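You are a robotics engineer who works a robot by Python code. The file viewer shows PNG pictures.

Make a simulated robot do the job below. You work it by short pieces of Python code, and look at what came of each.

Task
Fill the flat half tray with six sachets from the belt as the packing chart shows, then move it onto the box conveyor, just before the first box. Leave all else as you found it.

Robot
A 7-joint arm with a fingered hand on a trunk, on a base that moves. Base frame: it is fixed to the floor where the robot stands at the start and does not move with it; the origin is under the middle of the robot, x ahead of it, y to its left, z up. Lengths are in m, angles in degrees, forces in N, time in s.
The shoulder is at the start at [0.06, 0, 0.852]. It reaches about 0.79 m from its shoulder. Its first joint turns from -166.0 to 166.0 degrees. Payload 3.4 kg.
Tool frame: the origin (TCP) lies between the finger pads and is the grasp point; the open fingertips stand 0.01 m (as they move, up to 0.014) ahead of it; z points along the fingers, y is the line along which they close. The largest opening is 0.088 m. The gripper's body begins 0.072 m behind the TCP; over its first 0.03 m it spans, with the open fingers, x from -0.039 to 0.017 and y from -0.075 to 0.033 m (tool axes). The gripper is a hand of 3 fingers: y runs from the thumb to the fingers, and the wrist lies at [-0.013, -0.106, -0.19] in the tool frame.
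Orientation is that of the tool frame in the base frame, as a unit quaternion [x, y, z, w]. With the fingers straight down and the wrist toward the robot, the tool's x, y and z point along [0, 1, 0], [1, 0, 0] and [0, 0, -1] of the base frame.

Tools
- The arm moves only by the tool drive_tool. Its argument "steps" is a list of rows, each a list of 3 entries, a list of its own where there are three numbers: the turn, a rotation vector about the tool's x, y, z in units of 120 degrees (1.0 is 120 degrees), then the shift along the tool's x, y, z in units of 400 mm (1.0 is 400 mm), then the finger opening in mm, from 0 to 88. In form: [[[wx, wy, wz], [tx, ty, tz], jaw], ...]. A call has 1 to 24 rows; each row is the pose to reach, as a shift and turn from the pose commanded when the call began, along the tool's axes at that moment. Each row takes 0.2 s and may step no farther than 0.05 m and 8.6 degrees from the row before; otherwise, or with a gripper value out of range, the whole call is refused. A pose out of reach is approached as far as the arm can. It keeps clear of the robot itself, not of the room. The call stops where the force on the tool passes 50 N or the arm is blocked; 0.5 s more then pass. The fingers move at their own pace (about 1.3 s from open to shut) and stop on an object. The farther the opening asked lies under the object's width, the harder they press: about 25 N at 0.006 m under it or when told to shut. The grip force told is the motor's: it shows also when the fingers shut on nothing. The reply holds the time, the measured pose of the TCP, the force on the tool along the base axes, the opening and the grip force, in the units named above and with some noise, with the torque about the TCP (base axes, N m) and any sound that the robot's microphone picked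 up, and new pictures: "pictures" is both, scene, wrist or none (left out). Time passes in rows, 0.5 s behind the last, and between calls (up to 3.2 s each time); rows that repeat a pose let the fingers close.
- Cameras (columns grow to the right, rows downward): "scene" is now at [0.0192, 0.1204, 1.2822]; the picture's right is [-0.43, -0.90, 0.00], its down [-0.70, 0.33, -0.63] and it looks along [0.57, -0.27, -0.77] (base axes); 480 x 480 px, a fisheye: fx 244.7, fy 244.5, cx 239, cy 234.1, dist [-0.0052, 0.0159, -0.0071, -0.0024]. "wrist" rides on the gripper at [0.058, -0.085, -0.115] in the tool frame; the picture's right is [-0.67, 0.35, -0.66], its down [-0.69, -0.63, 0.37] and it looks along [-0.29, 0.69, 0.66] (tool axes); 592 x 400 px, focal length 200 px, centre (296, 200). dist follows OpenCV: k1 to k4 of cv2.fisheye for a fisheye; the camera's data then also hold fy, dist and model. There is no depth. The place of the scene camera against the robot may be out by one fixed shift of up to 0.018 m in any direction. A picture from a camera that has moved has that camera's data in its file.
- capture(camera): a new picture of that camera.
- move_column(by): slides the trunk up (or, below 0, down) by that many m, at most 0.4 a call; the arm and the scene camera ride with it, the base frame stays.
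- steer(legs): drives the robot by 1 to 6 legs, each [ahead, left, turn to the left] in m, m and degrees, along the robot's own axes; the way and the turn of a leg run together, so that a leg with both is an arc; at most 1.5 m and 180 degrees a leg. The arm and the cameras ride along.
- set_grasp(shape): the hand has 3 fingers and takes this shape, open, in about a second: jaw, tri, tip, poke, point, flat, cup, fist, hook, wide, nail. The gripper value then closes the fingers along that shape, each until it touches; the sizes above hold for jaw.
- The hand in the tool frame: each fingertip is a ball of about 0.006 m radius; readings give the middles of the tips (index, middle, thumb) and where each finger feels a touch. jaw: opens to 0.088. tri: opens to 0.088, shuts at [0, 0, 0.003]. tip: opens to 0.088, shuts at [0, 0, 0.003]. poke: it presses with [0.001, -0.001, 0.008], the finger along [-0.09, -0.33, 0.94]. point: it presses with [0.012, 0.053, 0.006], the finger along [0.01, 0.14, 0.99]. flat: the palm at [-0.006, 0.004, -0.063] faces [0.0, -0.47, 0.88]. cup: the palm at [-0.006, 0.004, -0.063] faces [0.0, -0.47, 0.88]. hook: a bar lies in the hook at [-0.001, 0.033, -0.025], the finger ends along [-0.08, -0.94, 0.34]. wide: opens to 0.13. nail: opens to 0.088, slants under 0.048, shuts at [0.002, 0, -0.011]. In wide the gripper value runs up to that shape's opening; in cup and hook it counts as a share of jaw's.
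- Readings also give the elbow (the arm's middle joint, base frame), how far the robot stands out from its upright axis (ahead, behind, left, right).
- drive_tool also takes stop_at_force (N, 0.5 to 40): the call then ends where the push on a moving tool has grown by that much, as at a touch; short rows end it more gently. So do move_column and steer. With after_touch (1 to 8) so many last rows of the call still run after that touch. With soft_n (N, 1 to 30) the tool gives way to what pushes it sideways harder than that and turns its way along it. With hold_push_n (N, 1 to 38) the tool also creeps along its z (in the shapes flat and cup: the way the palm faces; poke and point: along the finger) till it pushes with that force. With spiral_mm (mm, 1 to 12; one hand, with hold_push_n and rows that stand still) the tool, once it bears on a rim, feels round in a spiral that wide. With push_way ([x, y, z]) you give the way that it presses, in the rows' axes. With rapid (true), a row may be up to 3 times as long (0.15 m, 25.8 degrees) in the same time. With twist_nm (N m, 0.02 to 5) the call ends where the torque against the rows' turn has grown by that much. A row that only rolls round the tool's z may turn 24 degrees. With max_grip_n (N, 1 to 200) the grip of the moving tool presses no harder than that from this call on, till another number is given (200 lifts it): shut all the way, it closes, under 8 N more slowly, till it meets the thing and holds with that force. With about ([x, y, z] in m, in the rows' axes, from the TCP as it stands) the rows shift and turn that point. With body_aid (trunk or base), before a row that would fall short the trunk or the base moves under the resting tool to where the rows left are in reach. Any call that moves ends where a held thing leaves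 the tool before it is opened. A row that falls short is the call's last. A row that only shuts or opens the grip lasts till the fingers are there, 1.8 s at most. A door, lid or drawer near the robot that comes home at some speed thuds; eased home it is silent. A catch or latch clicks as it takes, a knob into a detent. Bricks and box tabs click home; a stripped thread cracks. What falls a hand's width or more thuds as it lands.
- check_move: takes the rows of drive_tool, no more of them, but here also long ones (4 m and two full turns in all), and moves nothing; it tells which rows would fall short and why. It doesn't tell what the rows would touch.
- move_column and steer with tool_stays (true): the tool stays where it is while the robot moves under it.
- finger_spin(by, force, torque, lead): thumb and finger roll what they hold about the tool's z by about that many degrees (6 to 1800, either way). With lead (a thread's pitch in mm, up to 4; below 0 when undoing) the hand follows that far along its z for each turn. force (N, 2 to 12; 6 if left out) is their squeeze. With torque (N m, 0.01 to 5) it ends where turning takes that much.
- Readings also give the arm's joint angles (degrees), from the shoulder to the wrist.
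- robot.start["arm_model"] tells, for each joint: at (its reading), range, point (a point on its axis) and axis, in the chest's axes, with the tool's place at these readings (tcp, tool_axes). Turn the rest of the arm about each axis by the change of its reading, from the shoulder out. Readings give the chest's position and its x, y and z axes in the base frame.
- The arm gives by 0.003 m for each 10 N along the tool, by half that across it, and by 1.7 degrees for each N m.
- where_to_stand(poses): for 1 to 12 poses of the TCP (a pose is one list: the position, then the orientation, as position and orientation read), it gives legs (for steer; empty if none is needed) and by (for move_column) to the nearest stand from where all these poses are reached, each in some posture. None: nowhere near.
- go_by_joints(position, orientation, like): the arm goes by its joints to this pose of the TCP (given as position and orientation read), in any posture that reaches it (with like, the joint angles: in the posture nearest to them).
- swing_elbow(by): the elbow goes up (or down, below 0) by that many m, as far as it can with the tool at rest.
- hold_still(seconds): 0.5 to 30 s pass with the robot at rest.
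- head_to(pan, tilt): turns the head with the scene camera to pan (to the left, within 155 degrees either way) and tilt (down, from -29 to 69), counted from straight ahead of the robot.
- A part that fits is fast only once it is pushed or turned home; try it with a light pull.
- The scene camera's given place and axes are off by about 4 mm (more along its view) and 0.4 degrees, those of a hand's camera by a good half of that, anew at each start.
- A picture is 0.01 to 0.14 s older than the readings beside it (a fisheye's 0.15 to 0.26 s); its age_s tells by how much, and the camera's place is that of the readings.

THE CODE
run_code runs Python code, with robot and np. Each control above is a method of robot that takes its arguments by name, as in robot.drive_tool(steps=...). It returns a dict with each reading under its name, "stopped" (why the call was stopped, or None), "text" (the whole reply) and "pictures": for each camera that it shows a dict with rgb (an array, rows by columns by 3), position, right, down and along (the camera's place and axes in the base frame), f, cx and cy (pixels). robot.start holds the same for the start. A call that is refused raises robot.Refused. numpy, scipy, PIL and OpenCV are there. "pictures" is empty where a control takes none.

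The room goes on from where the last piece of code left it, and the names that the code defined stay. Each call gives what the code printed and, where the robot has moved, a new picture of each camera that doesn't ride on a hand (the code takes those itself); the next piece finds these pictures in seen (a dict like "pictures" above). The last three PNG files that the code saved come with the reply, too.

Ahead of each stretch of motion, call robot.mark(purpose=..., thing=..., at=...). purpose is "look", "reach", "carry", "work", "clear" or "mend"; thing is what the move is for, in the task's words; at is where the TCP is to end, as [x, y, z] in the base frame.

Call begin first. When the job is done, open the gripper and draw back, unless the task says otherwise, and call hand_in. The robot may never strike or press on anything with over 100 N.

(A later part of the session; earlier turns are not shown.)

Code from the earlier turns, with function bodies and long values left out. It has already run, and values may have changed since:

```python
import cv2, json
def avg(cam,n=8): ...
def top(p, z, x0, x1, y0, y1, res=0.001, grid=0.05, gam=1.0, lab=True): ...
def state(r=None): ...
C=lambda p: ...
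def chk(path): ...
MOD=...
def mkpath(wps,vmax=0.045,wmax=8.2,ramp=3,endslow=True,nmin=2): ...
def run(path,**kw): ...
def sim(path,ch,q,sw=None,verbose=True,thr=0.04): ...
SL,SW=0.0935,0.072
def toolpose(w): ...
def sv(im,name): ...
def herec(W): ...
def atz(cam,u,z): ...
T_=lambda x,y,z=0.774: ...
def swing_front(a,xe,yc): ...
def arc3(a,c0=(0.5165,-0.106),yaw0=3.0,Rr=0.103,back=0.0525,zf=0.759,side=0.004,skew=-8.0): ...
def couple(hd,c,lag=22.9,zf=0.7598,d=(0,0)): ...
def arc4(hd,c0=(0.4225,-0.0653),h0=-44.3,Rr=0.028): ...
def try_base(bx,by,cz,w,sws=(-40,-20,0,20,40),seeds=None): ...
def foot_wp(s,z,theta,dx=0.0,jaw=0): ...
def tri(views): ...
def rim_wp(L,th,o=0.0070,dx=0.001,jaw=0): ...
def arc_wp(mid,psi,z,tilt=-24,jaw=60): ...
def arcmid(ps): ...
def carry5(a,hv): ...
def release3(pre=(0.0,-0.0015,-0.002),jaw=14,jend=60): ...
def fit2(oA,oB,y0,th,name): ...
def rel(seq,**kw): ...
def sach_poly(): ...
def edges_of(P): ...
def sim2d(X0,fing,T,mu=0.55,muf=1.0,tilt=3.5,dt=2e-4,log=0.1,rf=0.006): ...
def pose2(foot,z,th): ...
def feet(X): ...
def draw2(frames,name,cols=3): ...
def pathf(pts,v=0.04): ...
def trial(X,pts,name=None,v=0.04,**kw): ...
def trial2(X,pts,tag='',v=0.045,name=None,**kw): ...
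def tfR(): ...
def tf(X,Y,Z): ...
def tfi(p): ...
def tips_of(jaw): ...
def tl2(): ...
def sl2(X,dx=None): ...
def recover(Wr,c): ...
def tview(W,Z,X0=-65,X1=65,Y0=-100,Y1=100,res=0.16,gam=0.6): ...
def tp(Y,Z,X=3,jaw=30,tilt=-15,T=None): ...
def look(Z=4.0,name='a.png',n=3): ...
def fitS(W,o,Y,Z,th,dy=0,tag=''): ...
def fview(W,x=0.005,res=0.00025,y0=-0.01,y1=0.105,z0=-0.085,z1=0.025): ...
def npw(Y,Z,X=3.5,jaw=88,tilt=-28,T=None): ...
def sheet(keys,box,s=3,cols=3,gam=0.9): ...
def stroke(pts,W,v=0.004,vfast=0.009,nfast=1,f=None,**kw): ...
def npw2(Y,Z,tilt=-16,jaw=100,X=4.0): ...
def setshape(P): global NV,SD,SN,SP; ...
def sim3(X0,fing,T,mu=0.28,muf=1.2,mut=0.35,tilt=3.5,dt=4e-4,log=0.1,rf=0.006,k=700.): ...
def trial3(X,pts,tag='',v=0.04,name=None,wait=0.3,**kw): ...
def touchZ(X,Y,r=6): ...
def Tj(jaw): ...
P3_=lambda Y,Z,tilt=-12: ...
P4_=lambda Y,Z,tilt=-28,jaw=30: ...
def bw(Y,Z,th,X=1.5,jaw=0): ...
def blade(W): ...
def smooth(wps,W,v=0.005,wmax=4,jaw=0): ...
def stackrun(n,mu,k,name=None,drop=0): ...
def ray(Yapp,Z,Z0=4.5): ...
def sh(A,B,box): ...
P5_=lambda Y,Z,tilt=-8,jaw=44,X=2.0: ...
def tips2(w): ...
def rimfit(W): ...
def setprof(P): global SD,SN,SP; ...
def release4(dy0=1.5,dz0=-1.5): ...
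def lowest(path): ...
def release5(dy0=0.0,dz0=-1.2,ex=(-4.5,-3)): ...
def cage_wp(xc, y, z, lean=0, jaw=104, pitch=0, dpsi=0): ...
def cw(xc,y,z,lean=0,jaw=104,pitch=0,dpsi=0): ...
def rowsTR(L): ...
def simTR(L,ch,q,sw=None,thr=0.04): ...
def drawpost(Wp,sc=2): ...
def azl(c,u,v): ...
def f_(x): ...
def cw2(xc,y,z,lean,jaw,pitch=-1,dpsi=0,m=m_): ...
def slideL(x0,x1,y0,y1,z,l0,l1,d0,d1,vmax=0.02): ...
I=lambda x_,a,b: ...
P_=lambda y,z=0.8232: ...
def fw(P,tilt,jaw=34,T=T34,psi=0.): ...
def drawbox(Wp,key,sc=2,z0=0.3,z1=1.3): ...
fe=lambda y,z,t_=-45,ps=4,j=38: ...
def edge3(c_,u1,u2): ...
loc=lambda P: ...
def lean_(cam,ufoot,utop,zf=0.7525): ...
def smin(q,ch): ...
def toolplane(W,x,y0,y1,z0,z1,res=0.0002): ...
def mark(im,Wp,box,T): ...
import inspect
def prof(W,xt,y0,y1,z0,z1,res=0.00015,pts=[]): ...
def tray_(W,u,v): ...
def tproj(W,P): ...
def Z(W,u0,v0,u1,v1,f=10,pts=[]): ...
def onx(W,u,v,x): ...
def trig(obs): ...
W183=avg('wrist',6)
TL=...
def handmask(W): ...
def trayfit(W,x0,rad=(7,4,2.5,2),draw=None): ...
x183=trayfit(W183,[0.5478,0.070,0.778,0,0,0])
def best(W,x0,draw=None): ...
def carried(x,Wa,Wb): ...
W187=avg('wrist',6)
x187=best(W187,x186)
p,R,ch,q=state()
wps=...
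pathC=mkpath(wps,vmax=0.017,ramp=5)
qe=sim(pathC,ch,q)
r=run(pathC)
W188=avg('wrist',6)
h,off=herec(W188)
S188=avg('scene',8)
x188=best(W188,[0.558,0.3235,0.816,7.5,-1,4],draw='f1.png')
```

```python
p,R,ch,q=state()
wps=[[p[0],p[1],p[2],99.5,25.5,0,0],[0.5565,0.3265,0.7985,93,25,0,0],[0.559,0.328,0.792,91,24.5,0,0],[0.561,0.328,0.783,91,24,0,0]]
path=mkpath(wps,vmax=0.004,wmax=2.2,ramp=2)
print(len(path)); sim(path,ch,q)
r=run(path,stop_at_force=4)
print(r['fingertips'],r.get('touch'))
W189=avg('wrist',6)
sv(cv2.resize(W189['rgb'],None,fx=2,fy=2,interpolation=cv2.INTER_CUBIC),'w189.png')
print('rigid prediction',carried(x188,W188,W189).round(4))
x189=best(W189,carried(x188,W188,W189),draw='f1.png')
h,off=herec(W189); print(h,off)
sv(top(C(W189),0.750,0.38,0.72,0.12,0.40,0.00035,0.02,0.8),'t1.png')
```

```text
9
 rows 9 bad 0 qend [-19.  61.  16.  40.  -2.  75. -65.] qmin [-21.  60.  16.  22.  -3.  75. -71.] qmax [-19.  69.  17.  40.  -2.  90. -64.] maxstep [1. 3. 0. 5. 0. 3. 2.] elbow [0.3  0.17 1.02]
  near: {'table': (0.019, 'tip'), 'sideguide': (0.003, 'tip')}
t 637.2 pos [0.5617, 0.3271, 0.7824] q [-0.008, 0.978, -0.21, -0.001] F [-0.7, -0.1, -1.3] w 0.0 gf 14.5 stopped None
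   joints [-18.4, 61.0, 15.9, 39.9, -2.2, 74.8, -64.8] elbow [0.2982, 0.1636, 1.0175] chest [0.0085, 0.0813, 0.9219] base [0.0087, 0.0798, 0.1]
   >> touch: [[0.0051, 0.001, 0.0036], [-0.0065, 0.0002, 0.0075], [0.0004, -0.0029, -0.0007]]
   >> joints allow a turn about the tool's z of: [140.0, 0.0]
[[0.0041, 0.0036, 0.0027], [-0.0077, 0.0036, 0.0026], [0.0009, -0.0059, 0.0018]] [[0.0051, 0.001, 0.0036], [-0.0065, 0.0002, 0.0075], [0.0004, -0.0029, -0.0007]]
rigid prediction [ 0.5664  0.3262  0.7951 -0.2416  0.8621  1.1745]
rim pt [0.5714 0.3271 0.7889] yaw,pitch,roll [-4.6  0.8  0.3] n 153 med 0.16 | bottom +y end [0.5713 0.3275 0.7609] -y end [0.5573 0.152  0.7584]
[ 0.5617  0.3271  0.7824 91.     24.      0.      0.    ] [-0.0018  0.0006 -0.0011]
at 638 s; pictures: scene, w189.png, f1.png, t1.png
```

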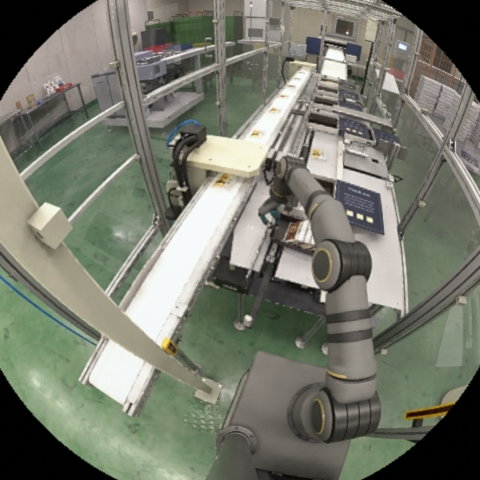

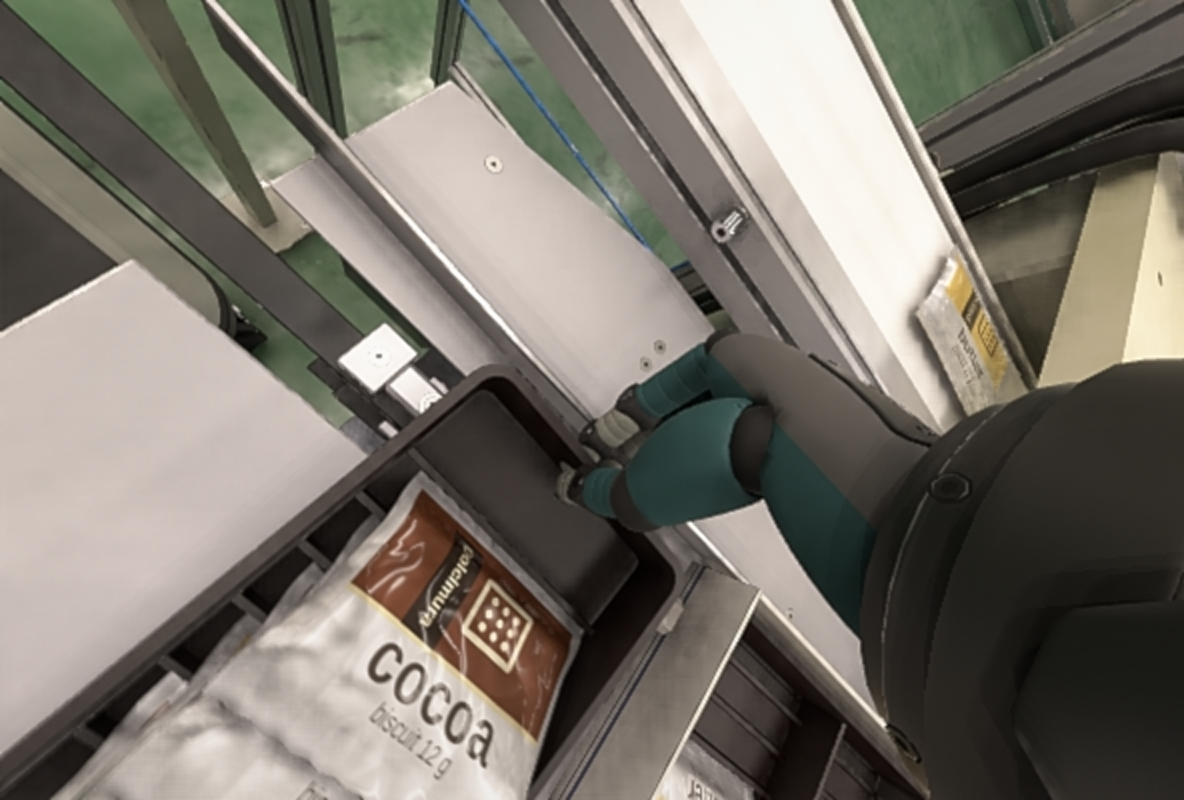

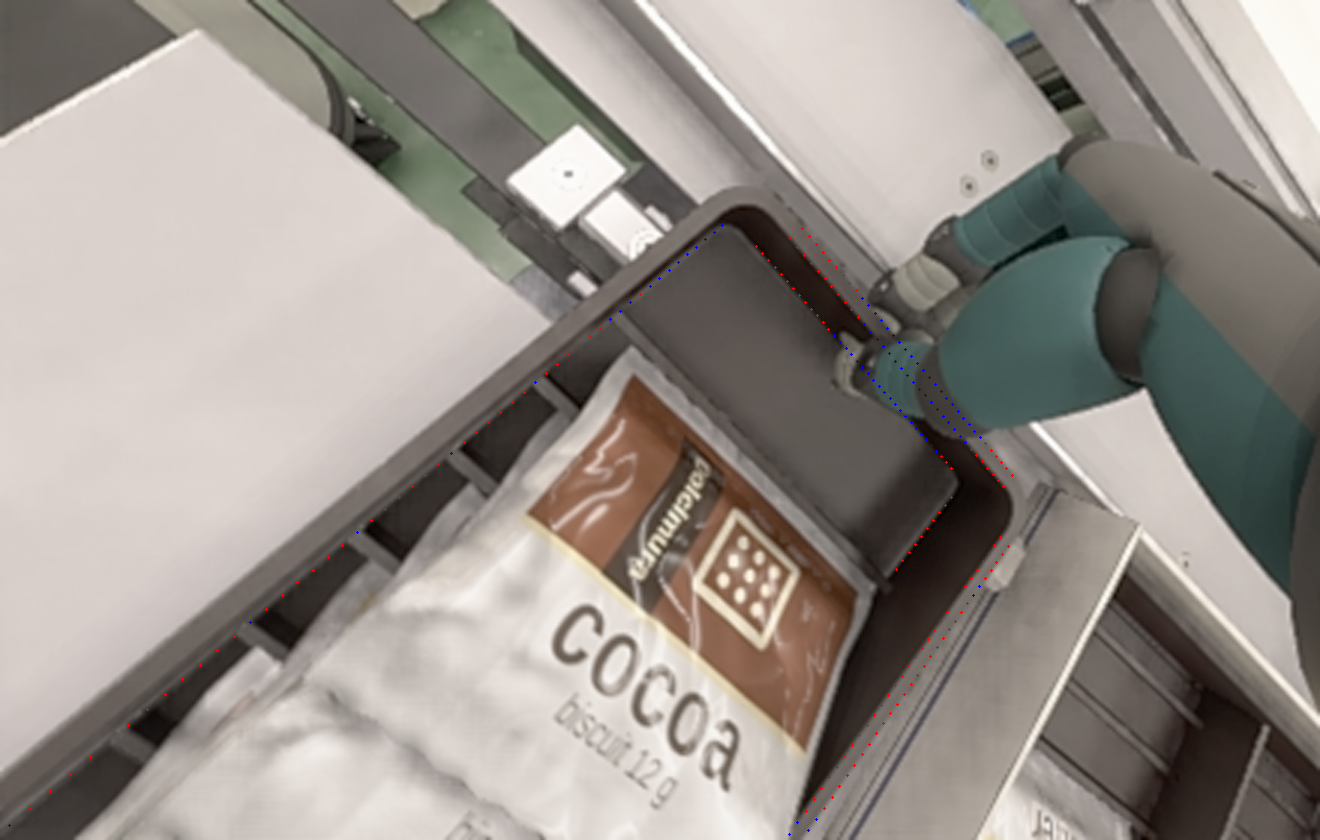

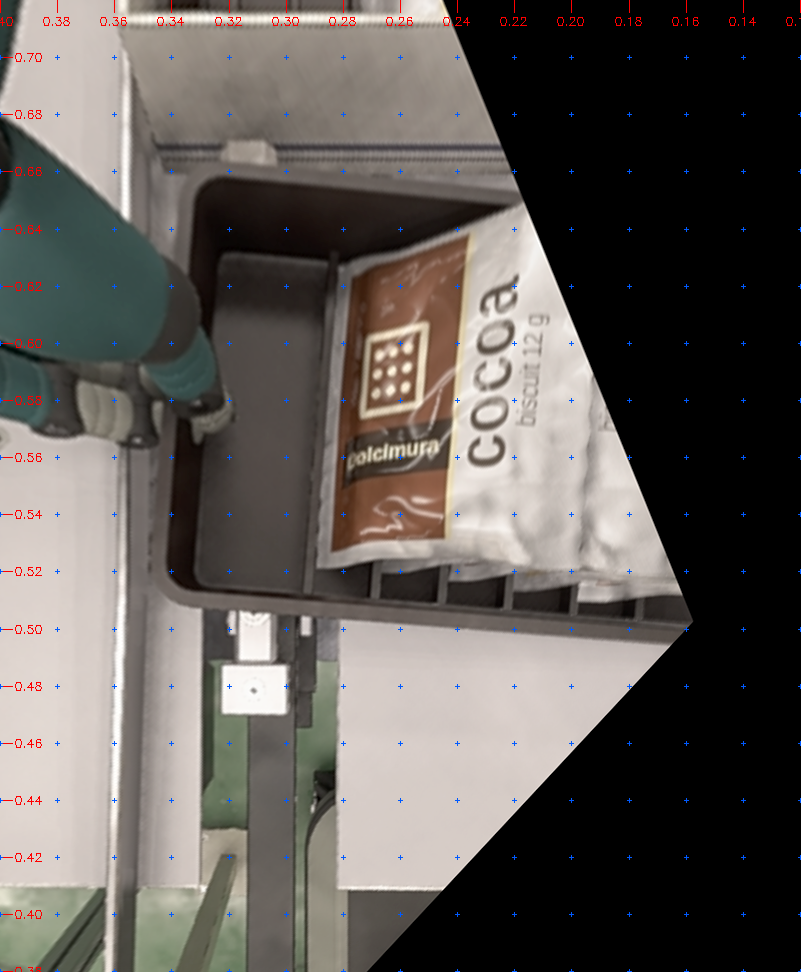

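```python
W190=avg('wrist',6)
import io,contextlib
def best2(W,x0,draw=None):
    out=[]
    for dy in (-4,-2,0,2,4):
      for dz in (-0.002,0.002):
        s=io.StringIO()
        with contextlib.redirect_stdout(s): x=trayfit(W,np.array(x0)+[0,0,dz,dy,0,dy*0.45],rad=(4,3,2.5,2))
        t=s.getvalue(); out.append((int(t.split(' n ')[1].split()[0]),x))
    n,x=max(out,key=lambda a:a[0]); return trayfit(W,x,rad=(2,2),draw=draw)
x190=best2(W190,[0.566,0.3262,0.7951,-4,0.8,-0.5],draw='f1.png')
print(herec(W190))
for b in ((170,280,280,380),(225,165,275,205)): print(sh(W189,W190,b))
sv(top(C(W190),0.750,0.44,0.70,0.14,0.38,0.00025,0.01,0.7),'t1.png')
```

```text
rim pt [0.5692 0.3266 0.791 ] yaw,pitch,roll [-4.7  0.9 -0.3] n 164 med 0.1 | bottom +y end [0.5694 0.3271 0.763 ] -y end [0.5548 0.1517 0.7601]
(array([ 0.5617,  0.3271,  0.7824, 91.    , 24.    ,  0.    ,  0.    ]), array([-0.0018,  0.0006, -0.0011]))
(array([-0.225, -0.289], dtype=float32), 0.995)
(array([-0.05 , -0.093], dtype=float32), 0.999)
at 638 s; pictures: f1.png, t1.png
```

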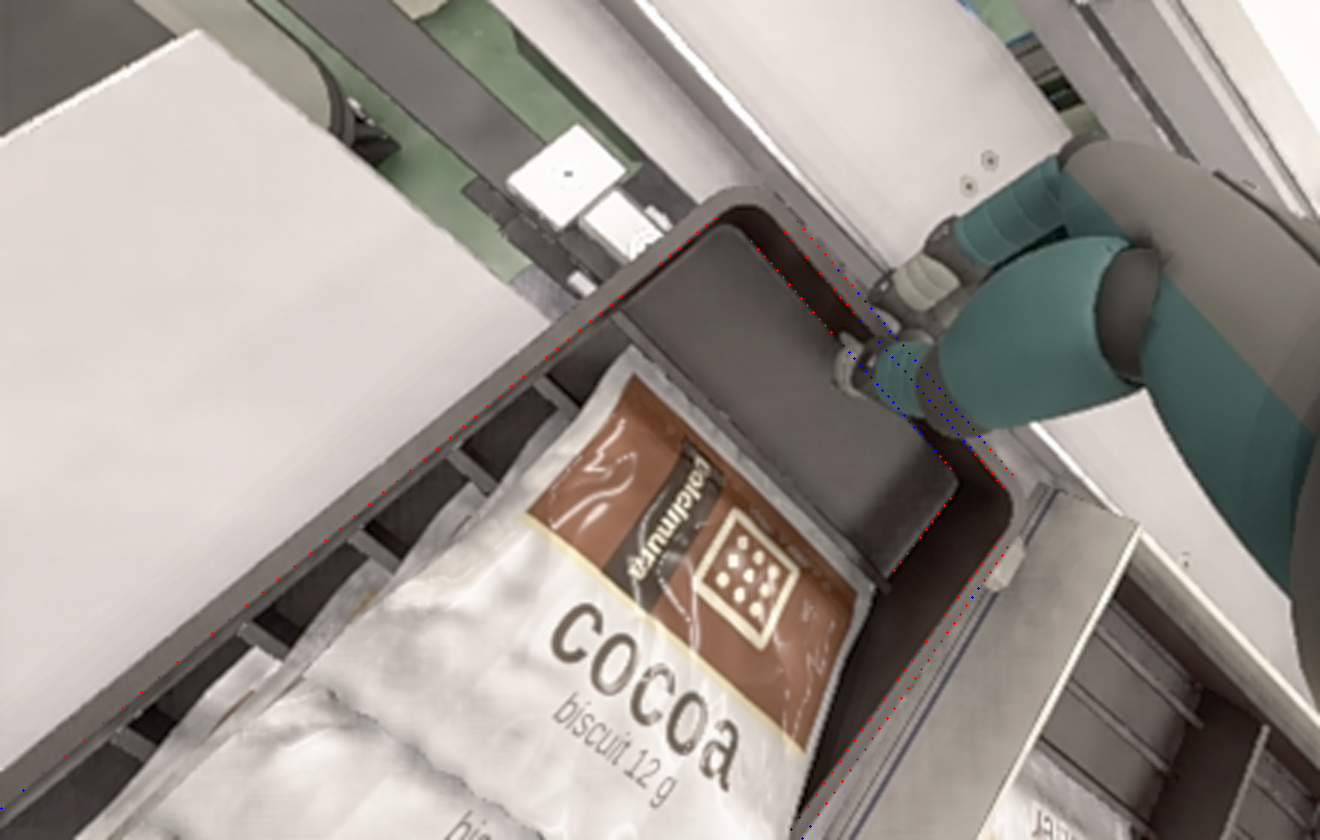

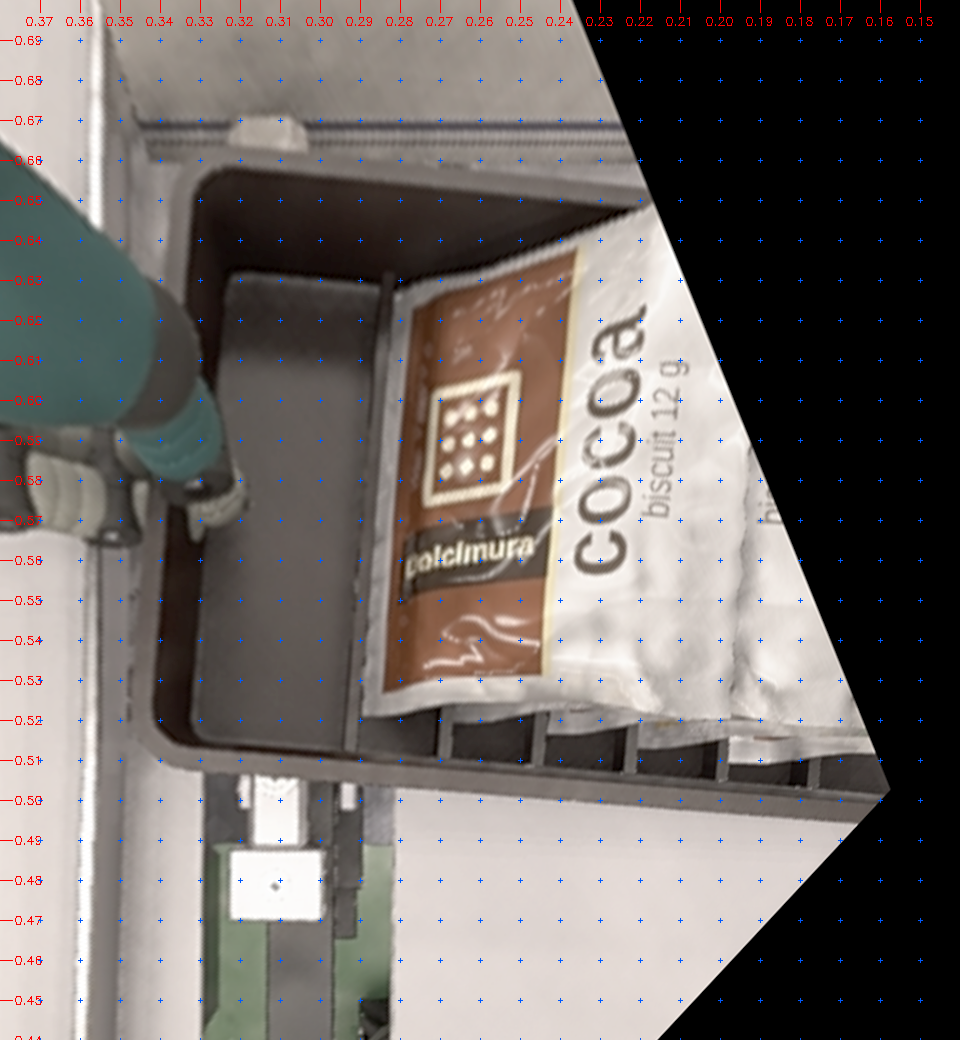

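```python
src=inspect.getsource(trayfit)
src=src.replace("ok&=(d[np.arange(len(j)),j]>0.04)","ok&=(d[np.arange(len(j)),j]>np.where(P[:,0]<-0.057,0.16,0.04))")
exec(src)
x190=best2(W190,[0.565,0.3262,0.7951,-4.5,0.8,-1],draw='f1.png')
x183b=best2(W183,x183)
```

```text
rim pt [0.5692 0.3266 0.791 ] yaw,pitch,roll [-4.7  0.9 -0.3] n 161 med 0.1 | bottom +y end [0.5694 0.3271 0.763 ] -y end [0.5548 0.1517 0.7602]
rim pt [0.5465 0.074  0.7773] yaw,pitch,roll [ 0.2 -0.3 -1.3] n 144 med 0.1 | bottom +y end [0.5472 0.0738 0.7493] -y end [ 0.5479 -0.1022  0.7503]
at 638 s; pictures: f1.png
```

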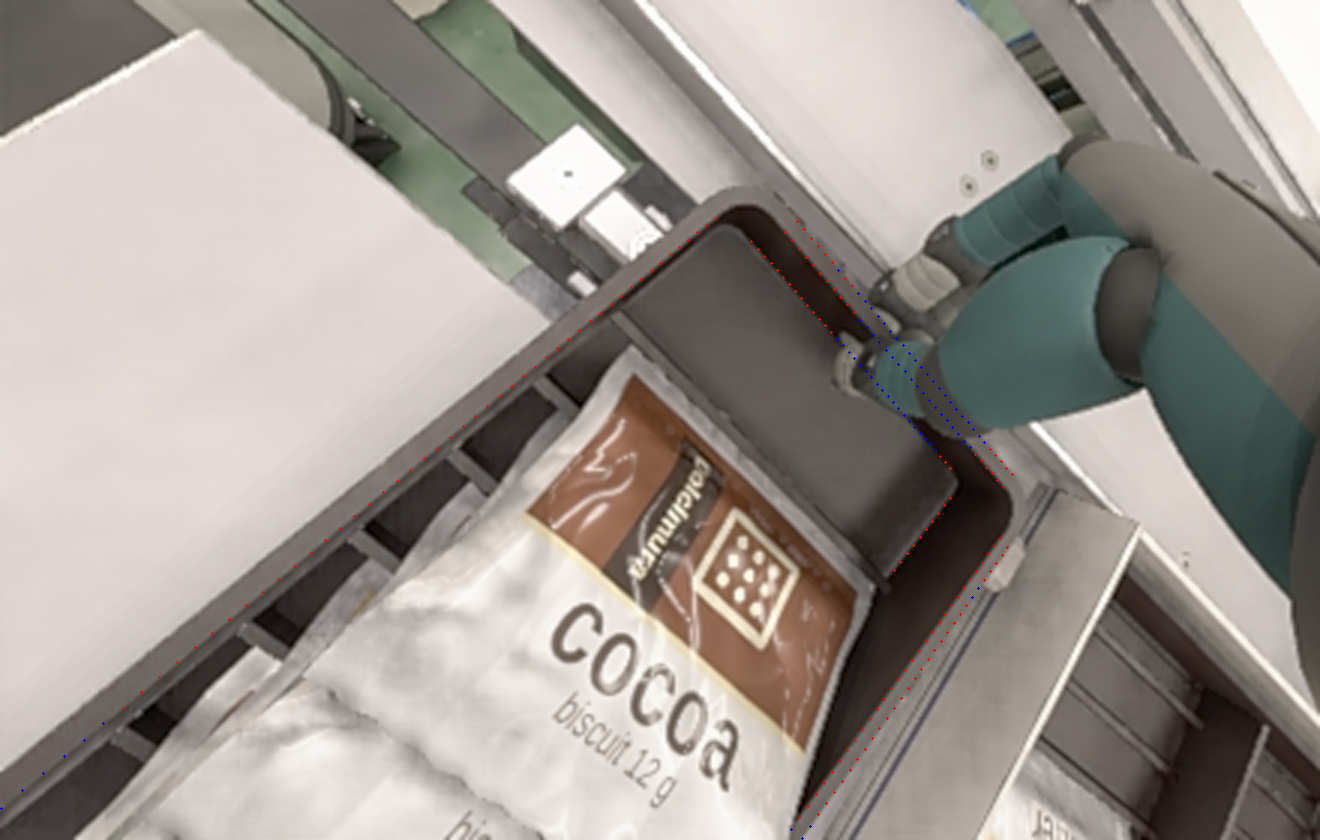

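```python
TL.append(((-0.0538,-0.17,0),(-0.0538,-0.010,0),(-1,0,0)))
src=src.replace("P[:,0]<-0.057,0.16","P[:,0]<-0.057,0.3"); exec(src)
x190=trayfit(W190,[0.565,0.3262,0.7955,-4.6,1,-1],rad=(6,4,2.5,2),draw='f1.png')
x190b=best2(W190,x190)
x183b=best2(W183,x183)
```

```text
rim pt [0.5649 0.3256 0.7957] yaw,pitch,roll [-4.7  1.4 -0.8] n 200 med 0.12 | bottom +y end [0.5654 0.3263 0.7677] -y end [0.551  0.1509 0.7635]
rim pt [0.5649 0.3256 0.7957] yaw,pitch,roll [-4.7  1.4 -0.8] n 200 med 0.1 | bottom +y end [0.5654 0.3263 0.7677] -y end [0.551  0.1509 0.7635]
rim pt [0.5466 0.0724 0.7785] yaw,pitch,roll [ 0.2 -0.1 -0.2] n 184 med 0.25 | bottom +y end [0.5467 0.0724 0.7505] -y end [ 0.5474 -0.1036  0.7508]
at 638 s; pictures: f1.png
```

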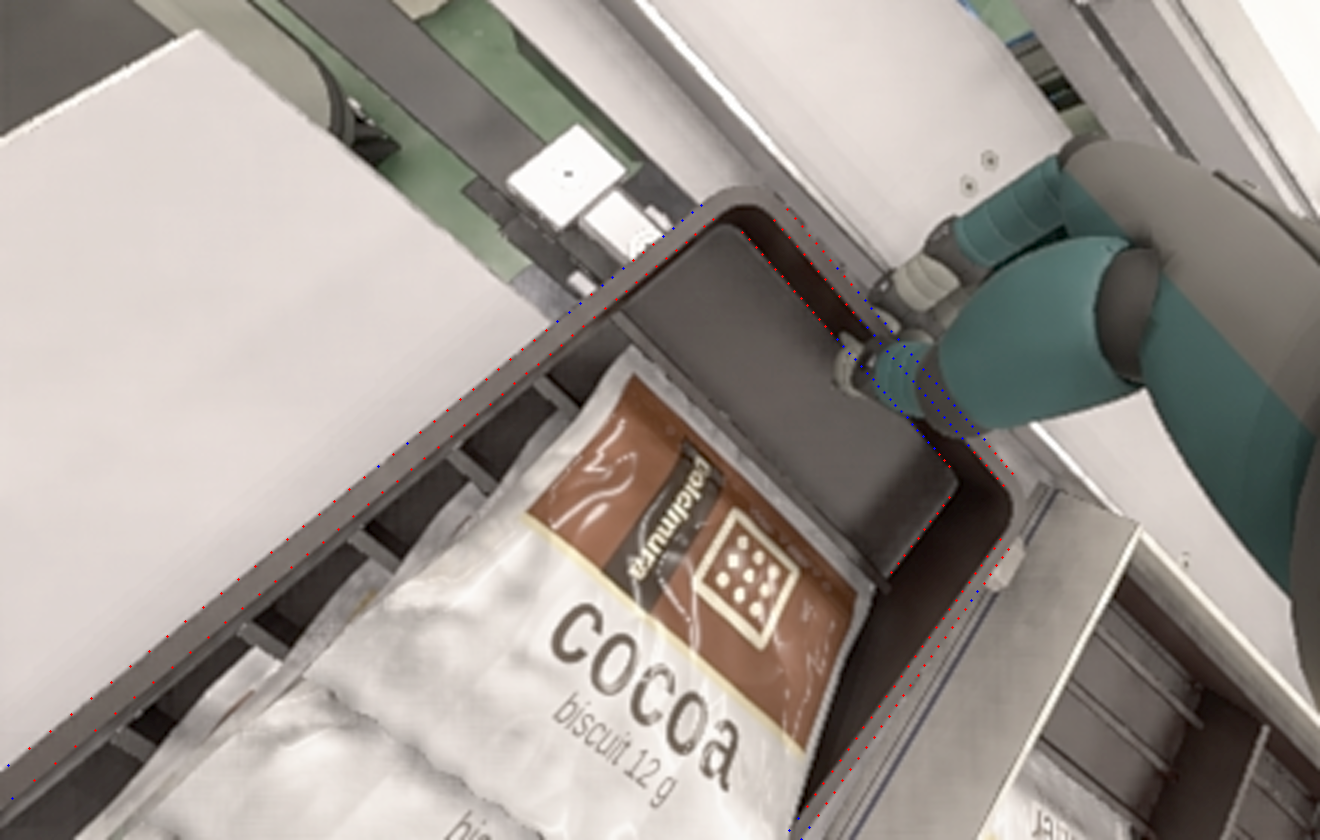

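```python
p,R,ch,q=state()
path=[]
key=np.array([[0.5617,0.3271,0.7824,91,24],[0.5617,0.327,0.7795,93,23],[0.5617,0.3262,0.7762,93,21.3],[0.5615,0.3245,0.7725,92,15],[0.5615,0.3235,0.7695,90.7,8],[0.5615,0.3232,0.7682,90.3,4.5]])
ns=[3,4,3,3,2]
for a,b,n in zip(key[:-1],key[1:],ns):
    for k in range(1,n+1): path.append([*(a+(b-a)*k/n),0,0])
r=run(path,stop_at_force=4)
print(r['fingertips'],r.get('touch'))
W191=avg('wrist',6)
sv(cv2.resize(W191['rgb'],None,fx=2,fy=2,interpolation=cv2.INTER_CUBIC),'w191.png')
h,off=herec(W191); print(h,off)
pt=toolpose(W191)[0]
x191=best2(W191,[pt[0]+0.001,pt[1],pt[2]+0.013,-1,1,0],draw='f1.png')
sv(top(C(W191),0.780,0.46,0.70,0.16,0.38,0.00025,0.01,0.7),'t1.png')
```

```text
t 641.4 pos [0.5612, 0.3233, 0.7698] q [-0.001, 0.999, -0.038, 0.001] F [-0.5, 0.0, 0.1] w 0.0 gf 13.3 stopped None
   joints [-2.5, 55.0, 27.0, 60.2, 11.0, 58.4, -78.6] elbow [0.2987, 0.1066, 1.0457] chest [0.0085, 0.0812, 0.9219] base [0.0087, 0.0798, 0.1]
   >> touch: [[0.0057, 0.0011, 0.0034], [-0.0089, -0.0002, 0.0033], [0.0, -0.0006, 0.0016]]
   >> joints allow a turn about the tool's z of: [160.0, -20.0]
[[0.0065, 0.0044, 0.0031], [-0.0097, 0.0026, 0.0029], [0.0, -0.0049, 0.0015]] [[0.0057, 0.0011, 0.0034], [-0.0089, -0.0002, 0.0033], [0.0, -0.0006, 0.0016]]
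[ 0.5612  0.3233  0.7698 90.3     4.5     0.      0.    ] [-0.0004 -0.     -0.0008]
rim pt [0.5632 0.3239 0.7826] yaw,pitch,roll [-2.5  1.2  0.5] n 165 med 0.19 | bottom +y end [0.563  0.3245 0.7546] -y end [0.5552 0.1487 0.7509]
at 641 s; pictures: scene, w191.png, f1.png, t1.png
```

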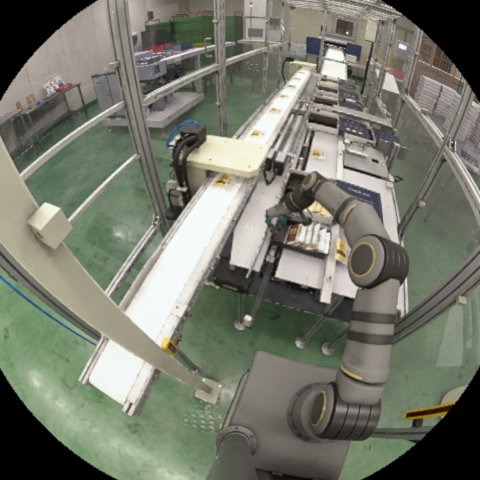

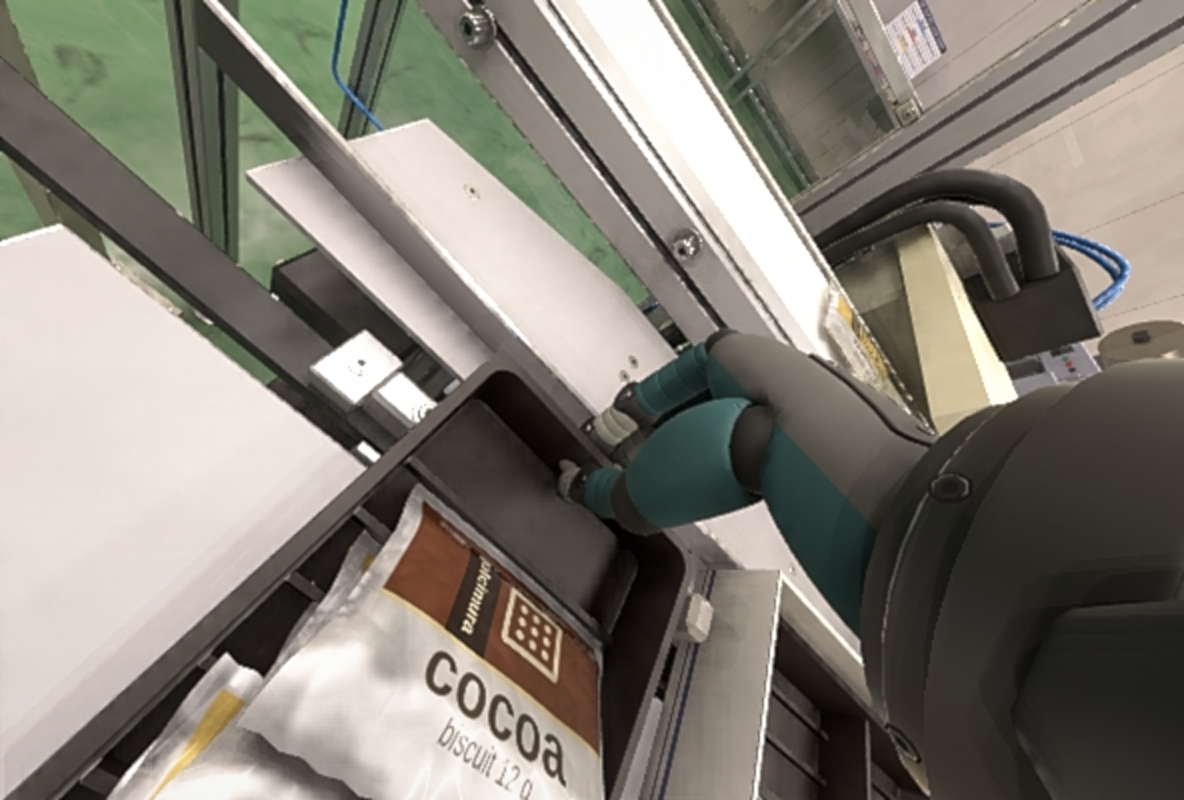

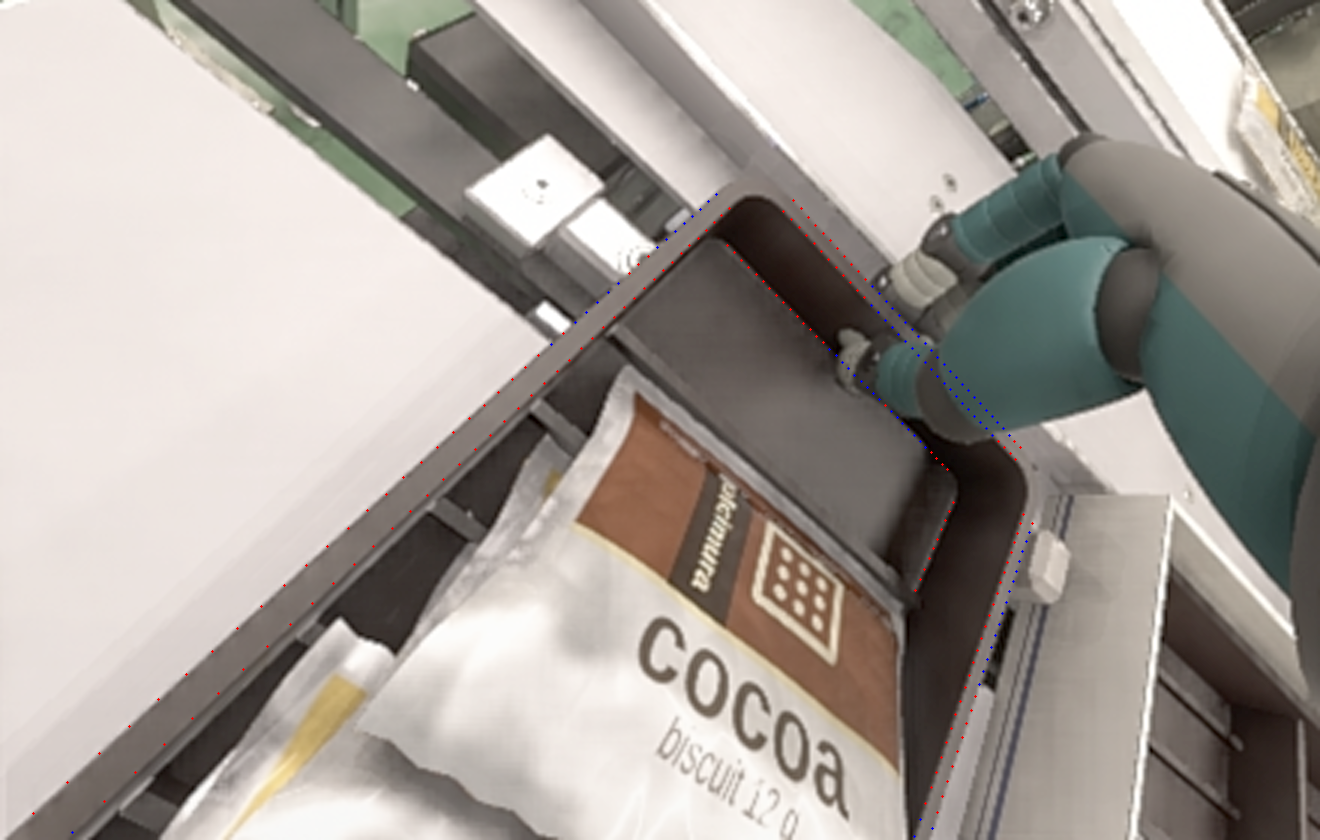

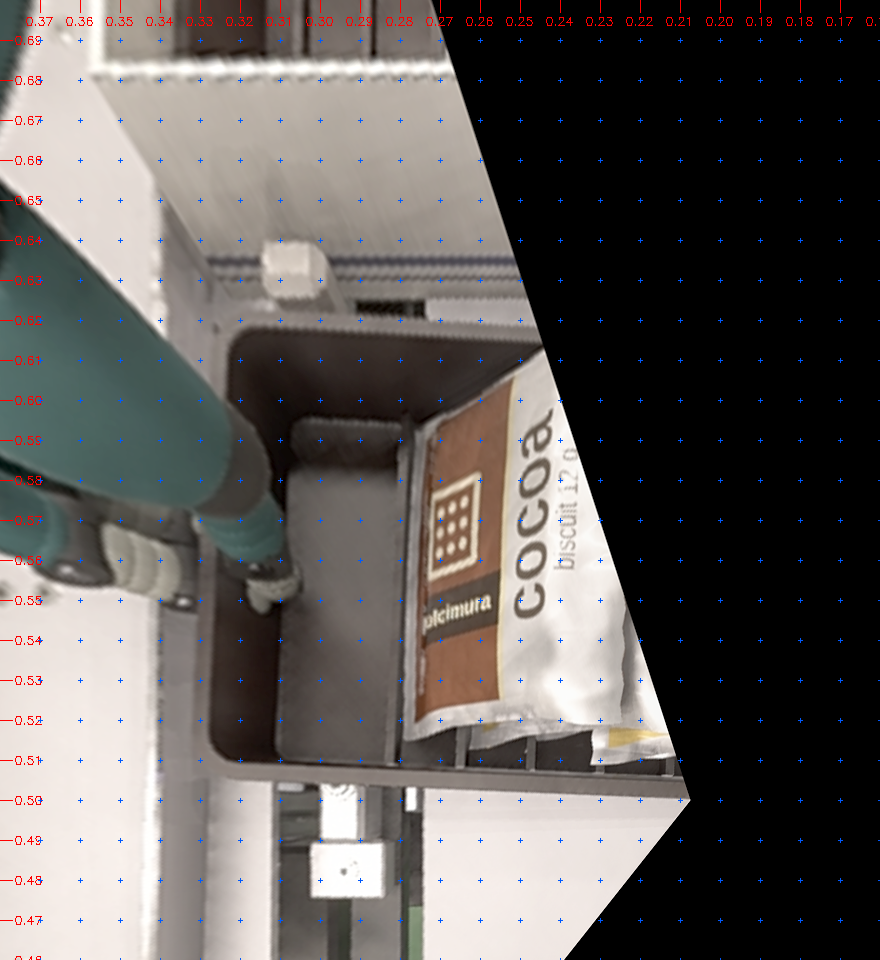

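```python
S191=avg('scene',12)
sv(cv2.resize(S191['rgb'][195:295,255:385],None,fx=9,fy=9,interpolation=cv2.INTER_CUBIC),'s191.png')
sv(top(S191,0.775,0.44,0.70,0.02,0.38,0.0003,0.02,1.0),'t1.png')
sv(Z(W191,0,220,330,400,4),'w191z.png')
```

```text
at 641 s; pictures: s191.png, t1.png, w191z.png
```

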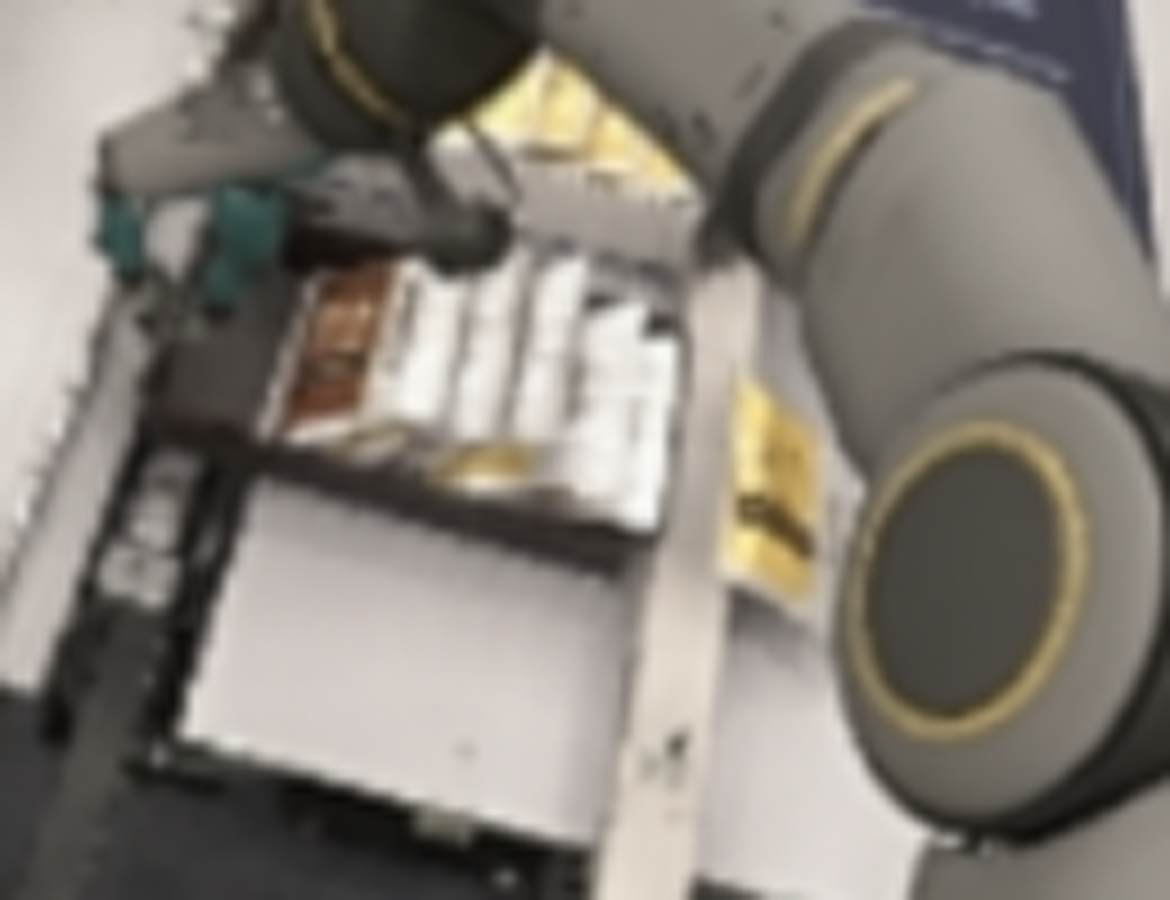

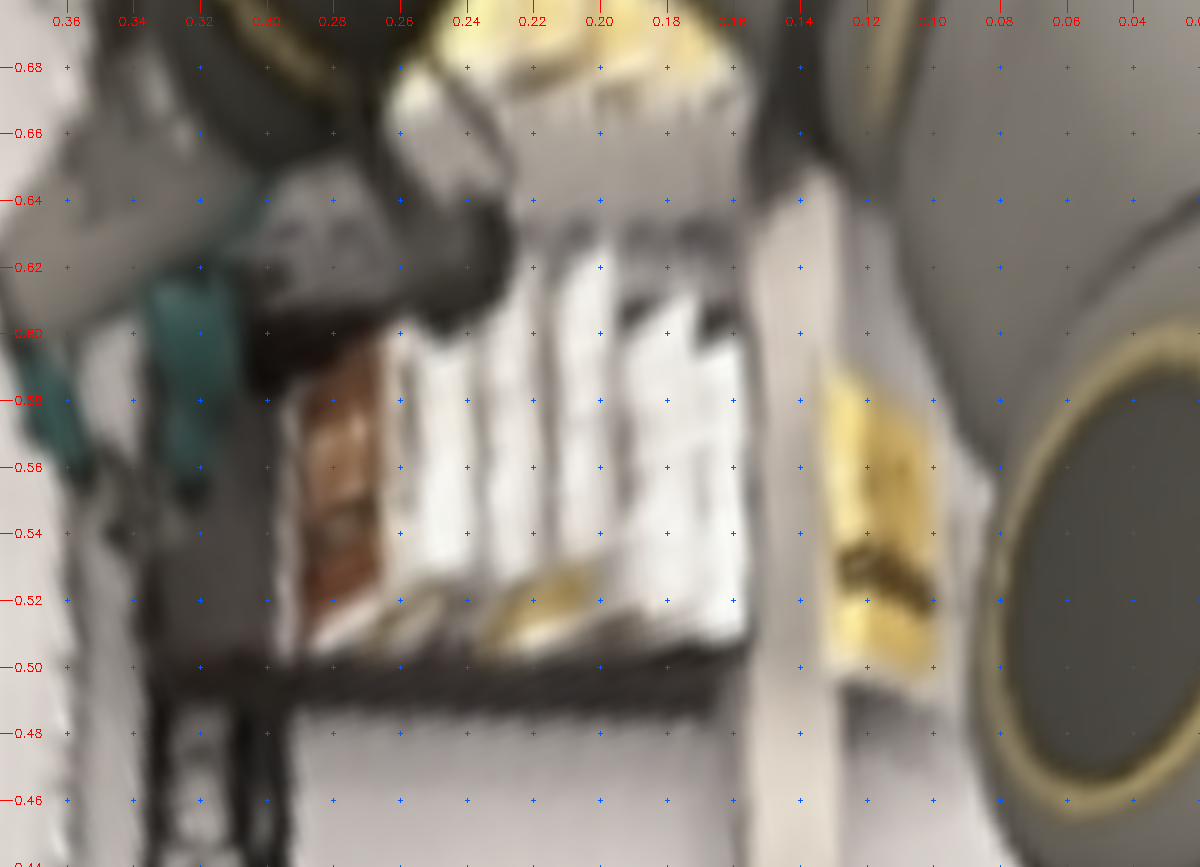

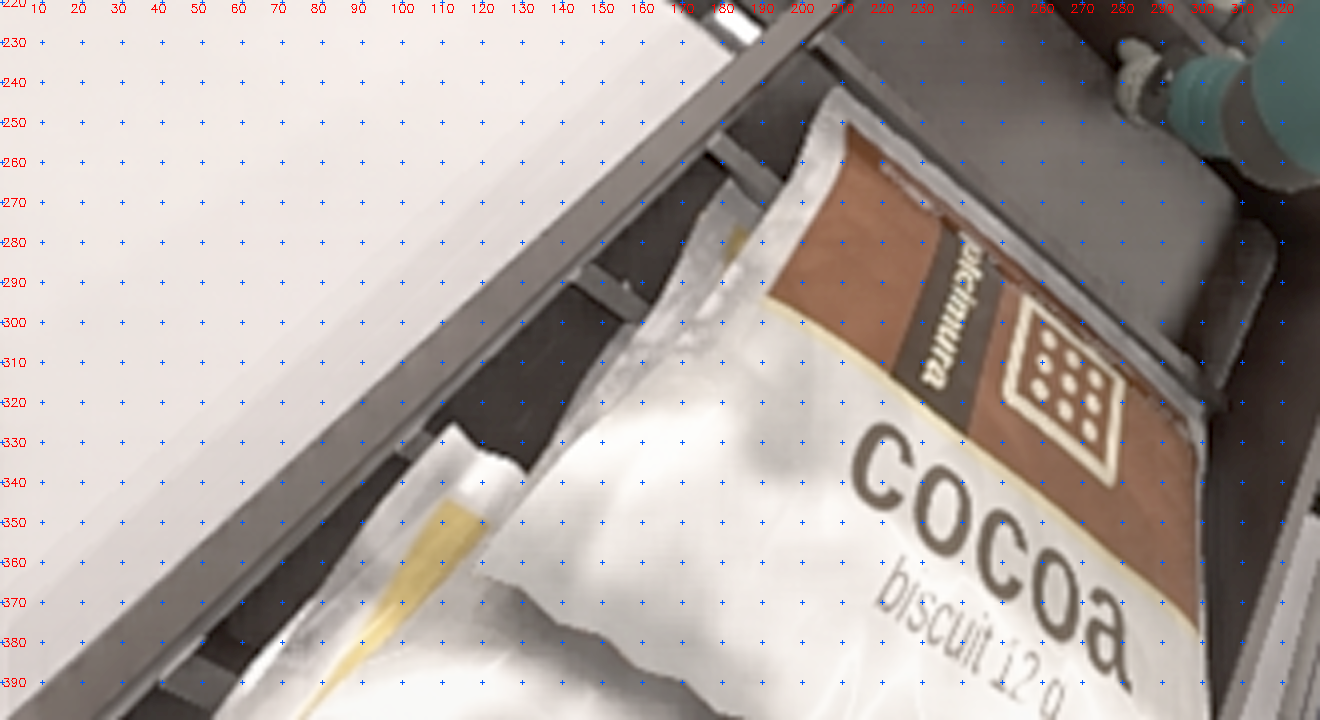

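```python
import linecache
ks=sorted([k for k in linecache.cache if k.startswith('code')],key=lambda s:int(s[4:]))
print(len(ks),ks[:3],ks[-3:])
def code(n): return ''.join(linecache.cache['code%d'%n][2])
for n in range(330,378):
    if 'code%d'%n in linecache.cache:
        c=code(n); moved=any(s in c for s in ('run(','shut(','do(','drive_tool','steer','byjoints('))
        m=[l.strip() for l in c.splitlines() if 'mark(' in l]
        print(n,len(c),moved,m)
```

```text
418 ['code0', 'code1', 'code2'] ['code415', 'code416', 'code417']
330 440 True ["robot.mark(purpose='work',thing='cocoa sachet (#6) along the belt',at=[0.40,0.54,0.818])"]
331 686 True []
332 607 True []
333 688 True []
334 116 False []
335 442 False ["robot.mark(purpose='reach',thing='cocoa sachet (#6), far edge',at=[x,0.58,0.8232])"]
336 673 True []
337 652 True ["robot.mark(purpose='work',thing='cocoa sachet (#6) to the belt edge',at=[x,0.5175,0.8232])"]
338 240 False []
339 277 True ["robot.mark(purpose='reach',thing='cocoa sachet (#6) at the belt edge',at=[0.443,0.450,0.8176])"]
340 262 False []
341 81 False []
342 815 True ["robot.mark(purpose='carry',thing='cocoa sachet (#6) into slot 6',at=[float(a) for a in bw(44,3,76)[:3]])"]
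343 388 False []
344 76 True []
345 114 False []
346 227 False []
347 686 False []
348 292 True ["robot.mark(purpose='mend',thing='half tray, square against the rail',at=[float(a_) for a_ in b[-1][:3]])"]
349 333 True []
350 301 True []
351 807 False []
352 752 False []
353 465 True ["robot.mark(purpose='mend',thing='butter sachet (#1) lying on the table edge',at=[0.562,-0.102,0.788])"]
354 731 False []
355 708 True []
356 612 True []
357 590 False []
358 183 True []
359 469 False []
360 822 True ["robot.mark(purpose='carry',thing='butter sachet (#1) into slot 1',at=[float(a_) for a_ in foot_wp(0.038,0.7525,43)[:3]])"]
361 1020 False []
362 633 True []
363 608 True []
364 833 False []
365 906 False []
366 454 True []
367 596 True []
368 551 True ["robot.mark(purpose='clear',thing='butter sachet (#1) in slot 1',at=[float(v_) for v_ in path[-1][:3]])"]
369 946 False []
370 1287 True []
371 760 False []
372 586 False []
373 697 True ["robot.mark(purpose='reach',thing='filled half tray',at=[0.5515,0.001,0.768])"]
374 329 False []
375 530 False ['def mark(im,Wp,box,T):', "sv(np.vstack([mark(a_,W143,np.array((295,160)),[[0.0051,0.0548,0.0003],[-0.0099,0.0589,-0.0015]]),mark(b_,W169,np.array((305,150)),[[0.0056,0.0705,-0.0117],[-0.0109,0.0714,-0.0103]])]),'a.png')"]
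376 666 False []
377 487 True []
at 641 s; pictures: none, as the robot has not moved
```

```python
print(MOD,SL,SW)
ims=[]
for k in range(157,169):
    im=globals()['W%d'%k]['rgb'].copy(); cv2.putText(im,str(k),(5,25),0,0.8,(255,0,0),2); ims.append(im)
sv(np.vstack([np.hstack(ims[i:i+3]) for i in range(0,12,3)]),'sheet.png')
```

```text
{'l1': array([0.0178, 0.0218, 0.0055]), 'l2': array([0.018 , 0.0039, 0.0055]), 'l3': array([-0.0037,  0.0035,  0.0055]), 'l4': array([-0.0037,  0.0218,  0.0055]), 'b1': array([-0.0087, -0.0052,  0.0055]), 'b2': array([-0.0214, -0.0057,  0.0055]), 'b3': array([-0.023 ,  0.0287,  0.001 ]), 'b4': array([-0.0113,  0.0287,  0.004 ]), 'y1': array([-0.0425,  0.0309,  0.0005]), 'y2': array([-0.0391, -0.007 ,  0.004 ]), 'y3': array([0.0424, 0.0316, 0.0005]), 'y4': array([ 0.039 , -0.0066,  0.004 ]), 'c1': array([-0.0468,  0.0358,  0.    ]), 'c2': array([0.0463, 0.0369, 0.    ]), 'c3': array([ 0.047 , -0.0349,  0.    ]), 'c4': array([-0.0469, -0.0359,  0.    ])} 0.0935 0.072
at 641 s; pictures: sheet.png
```

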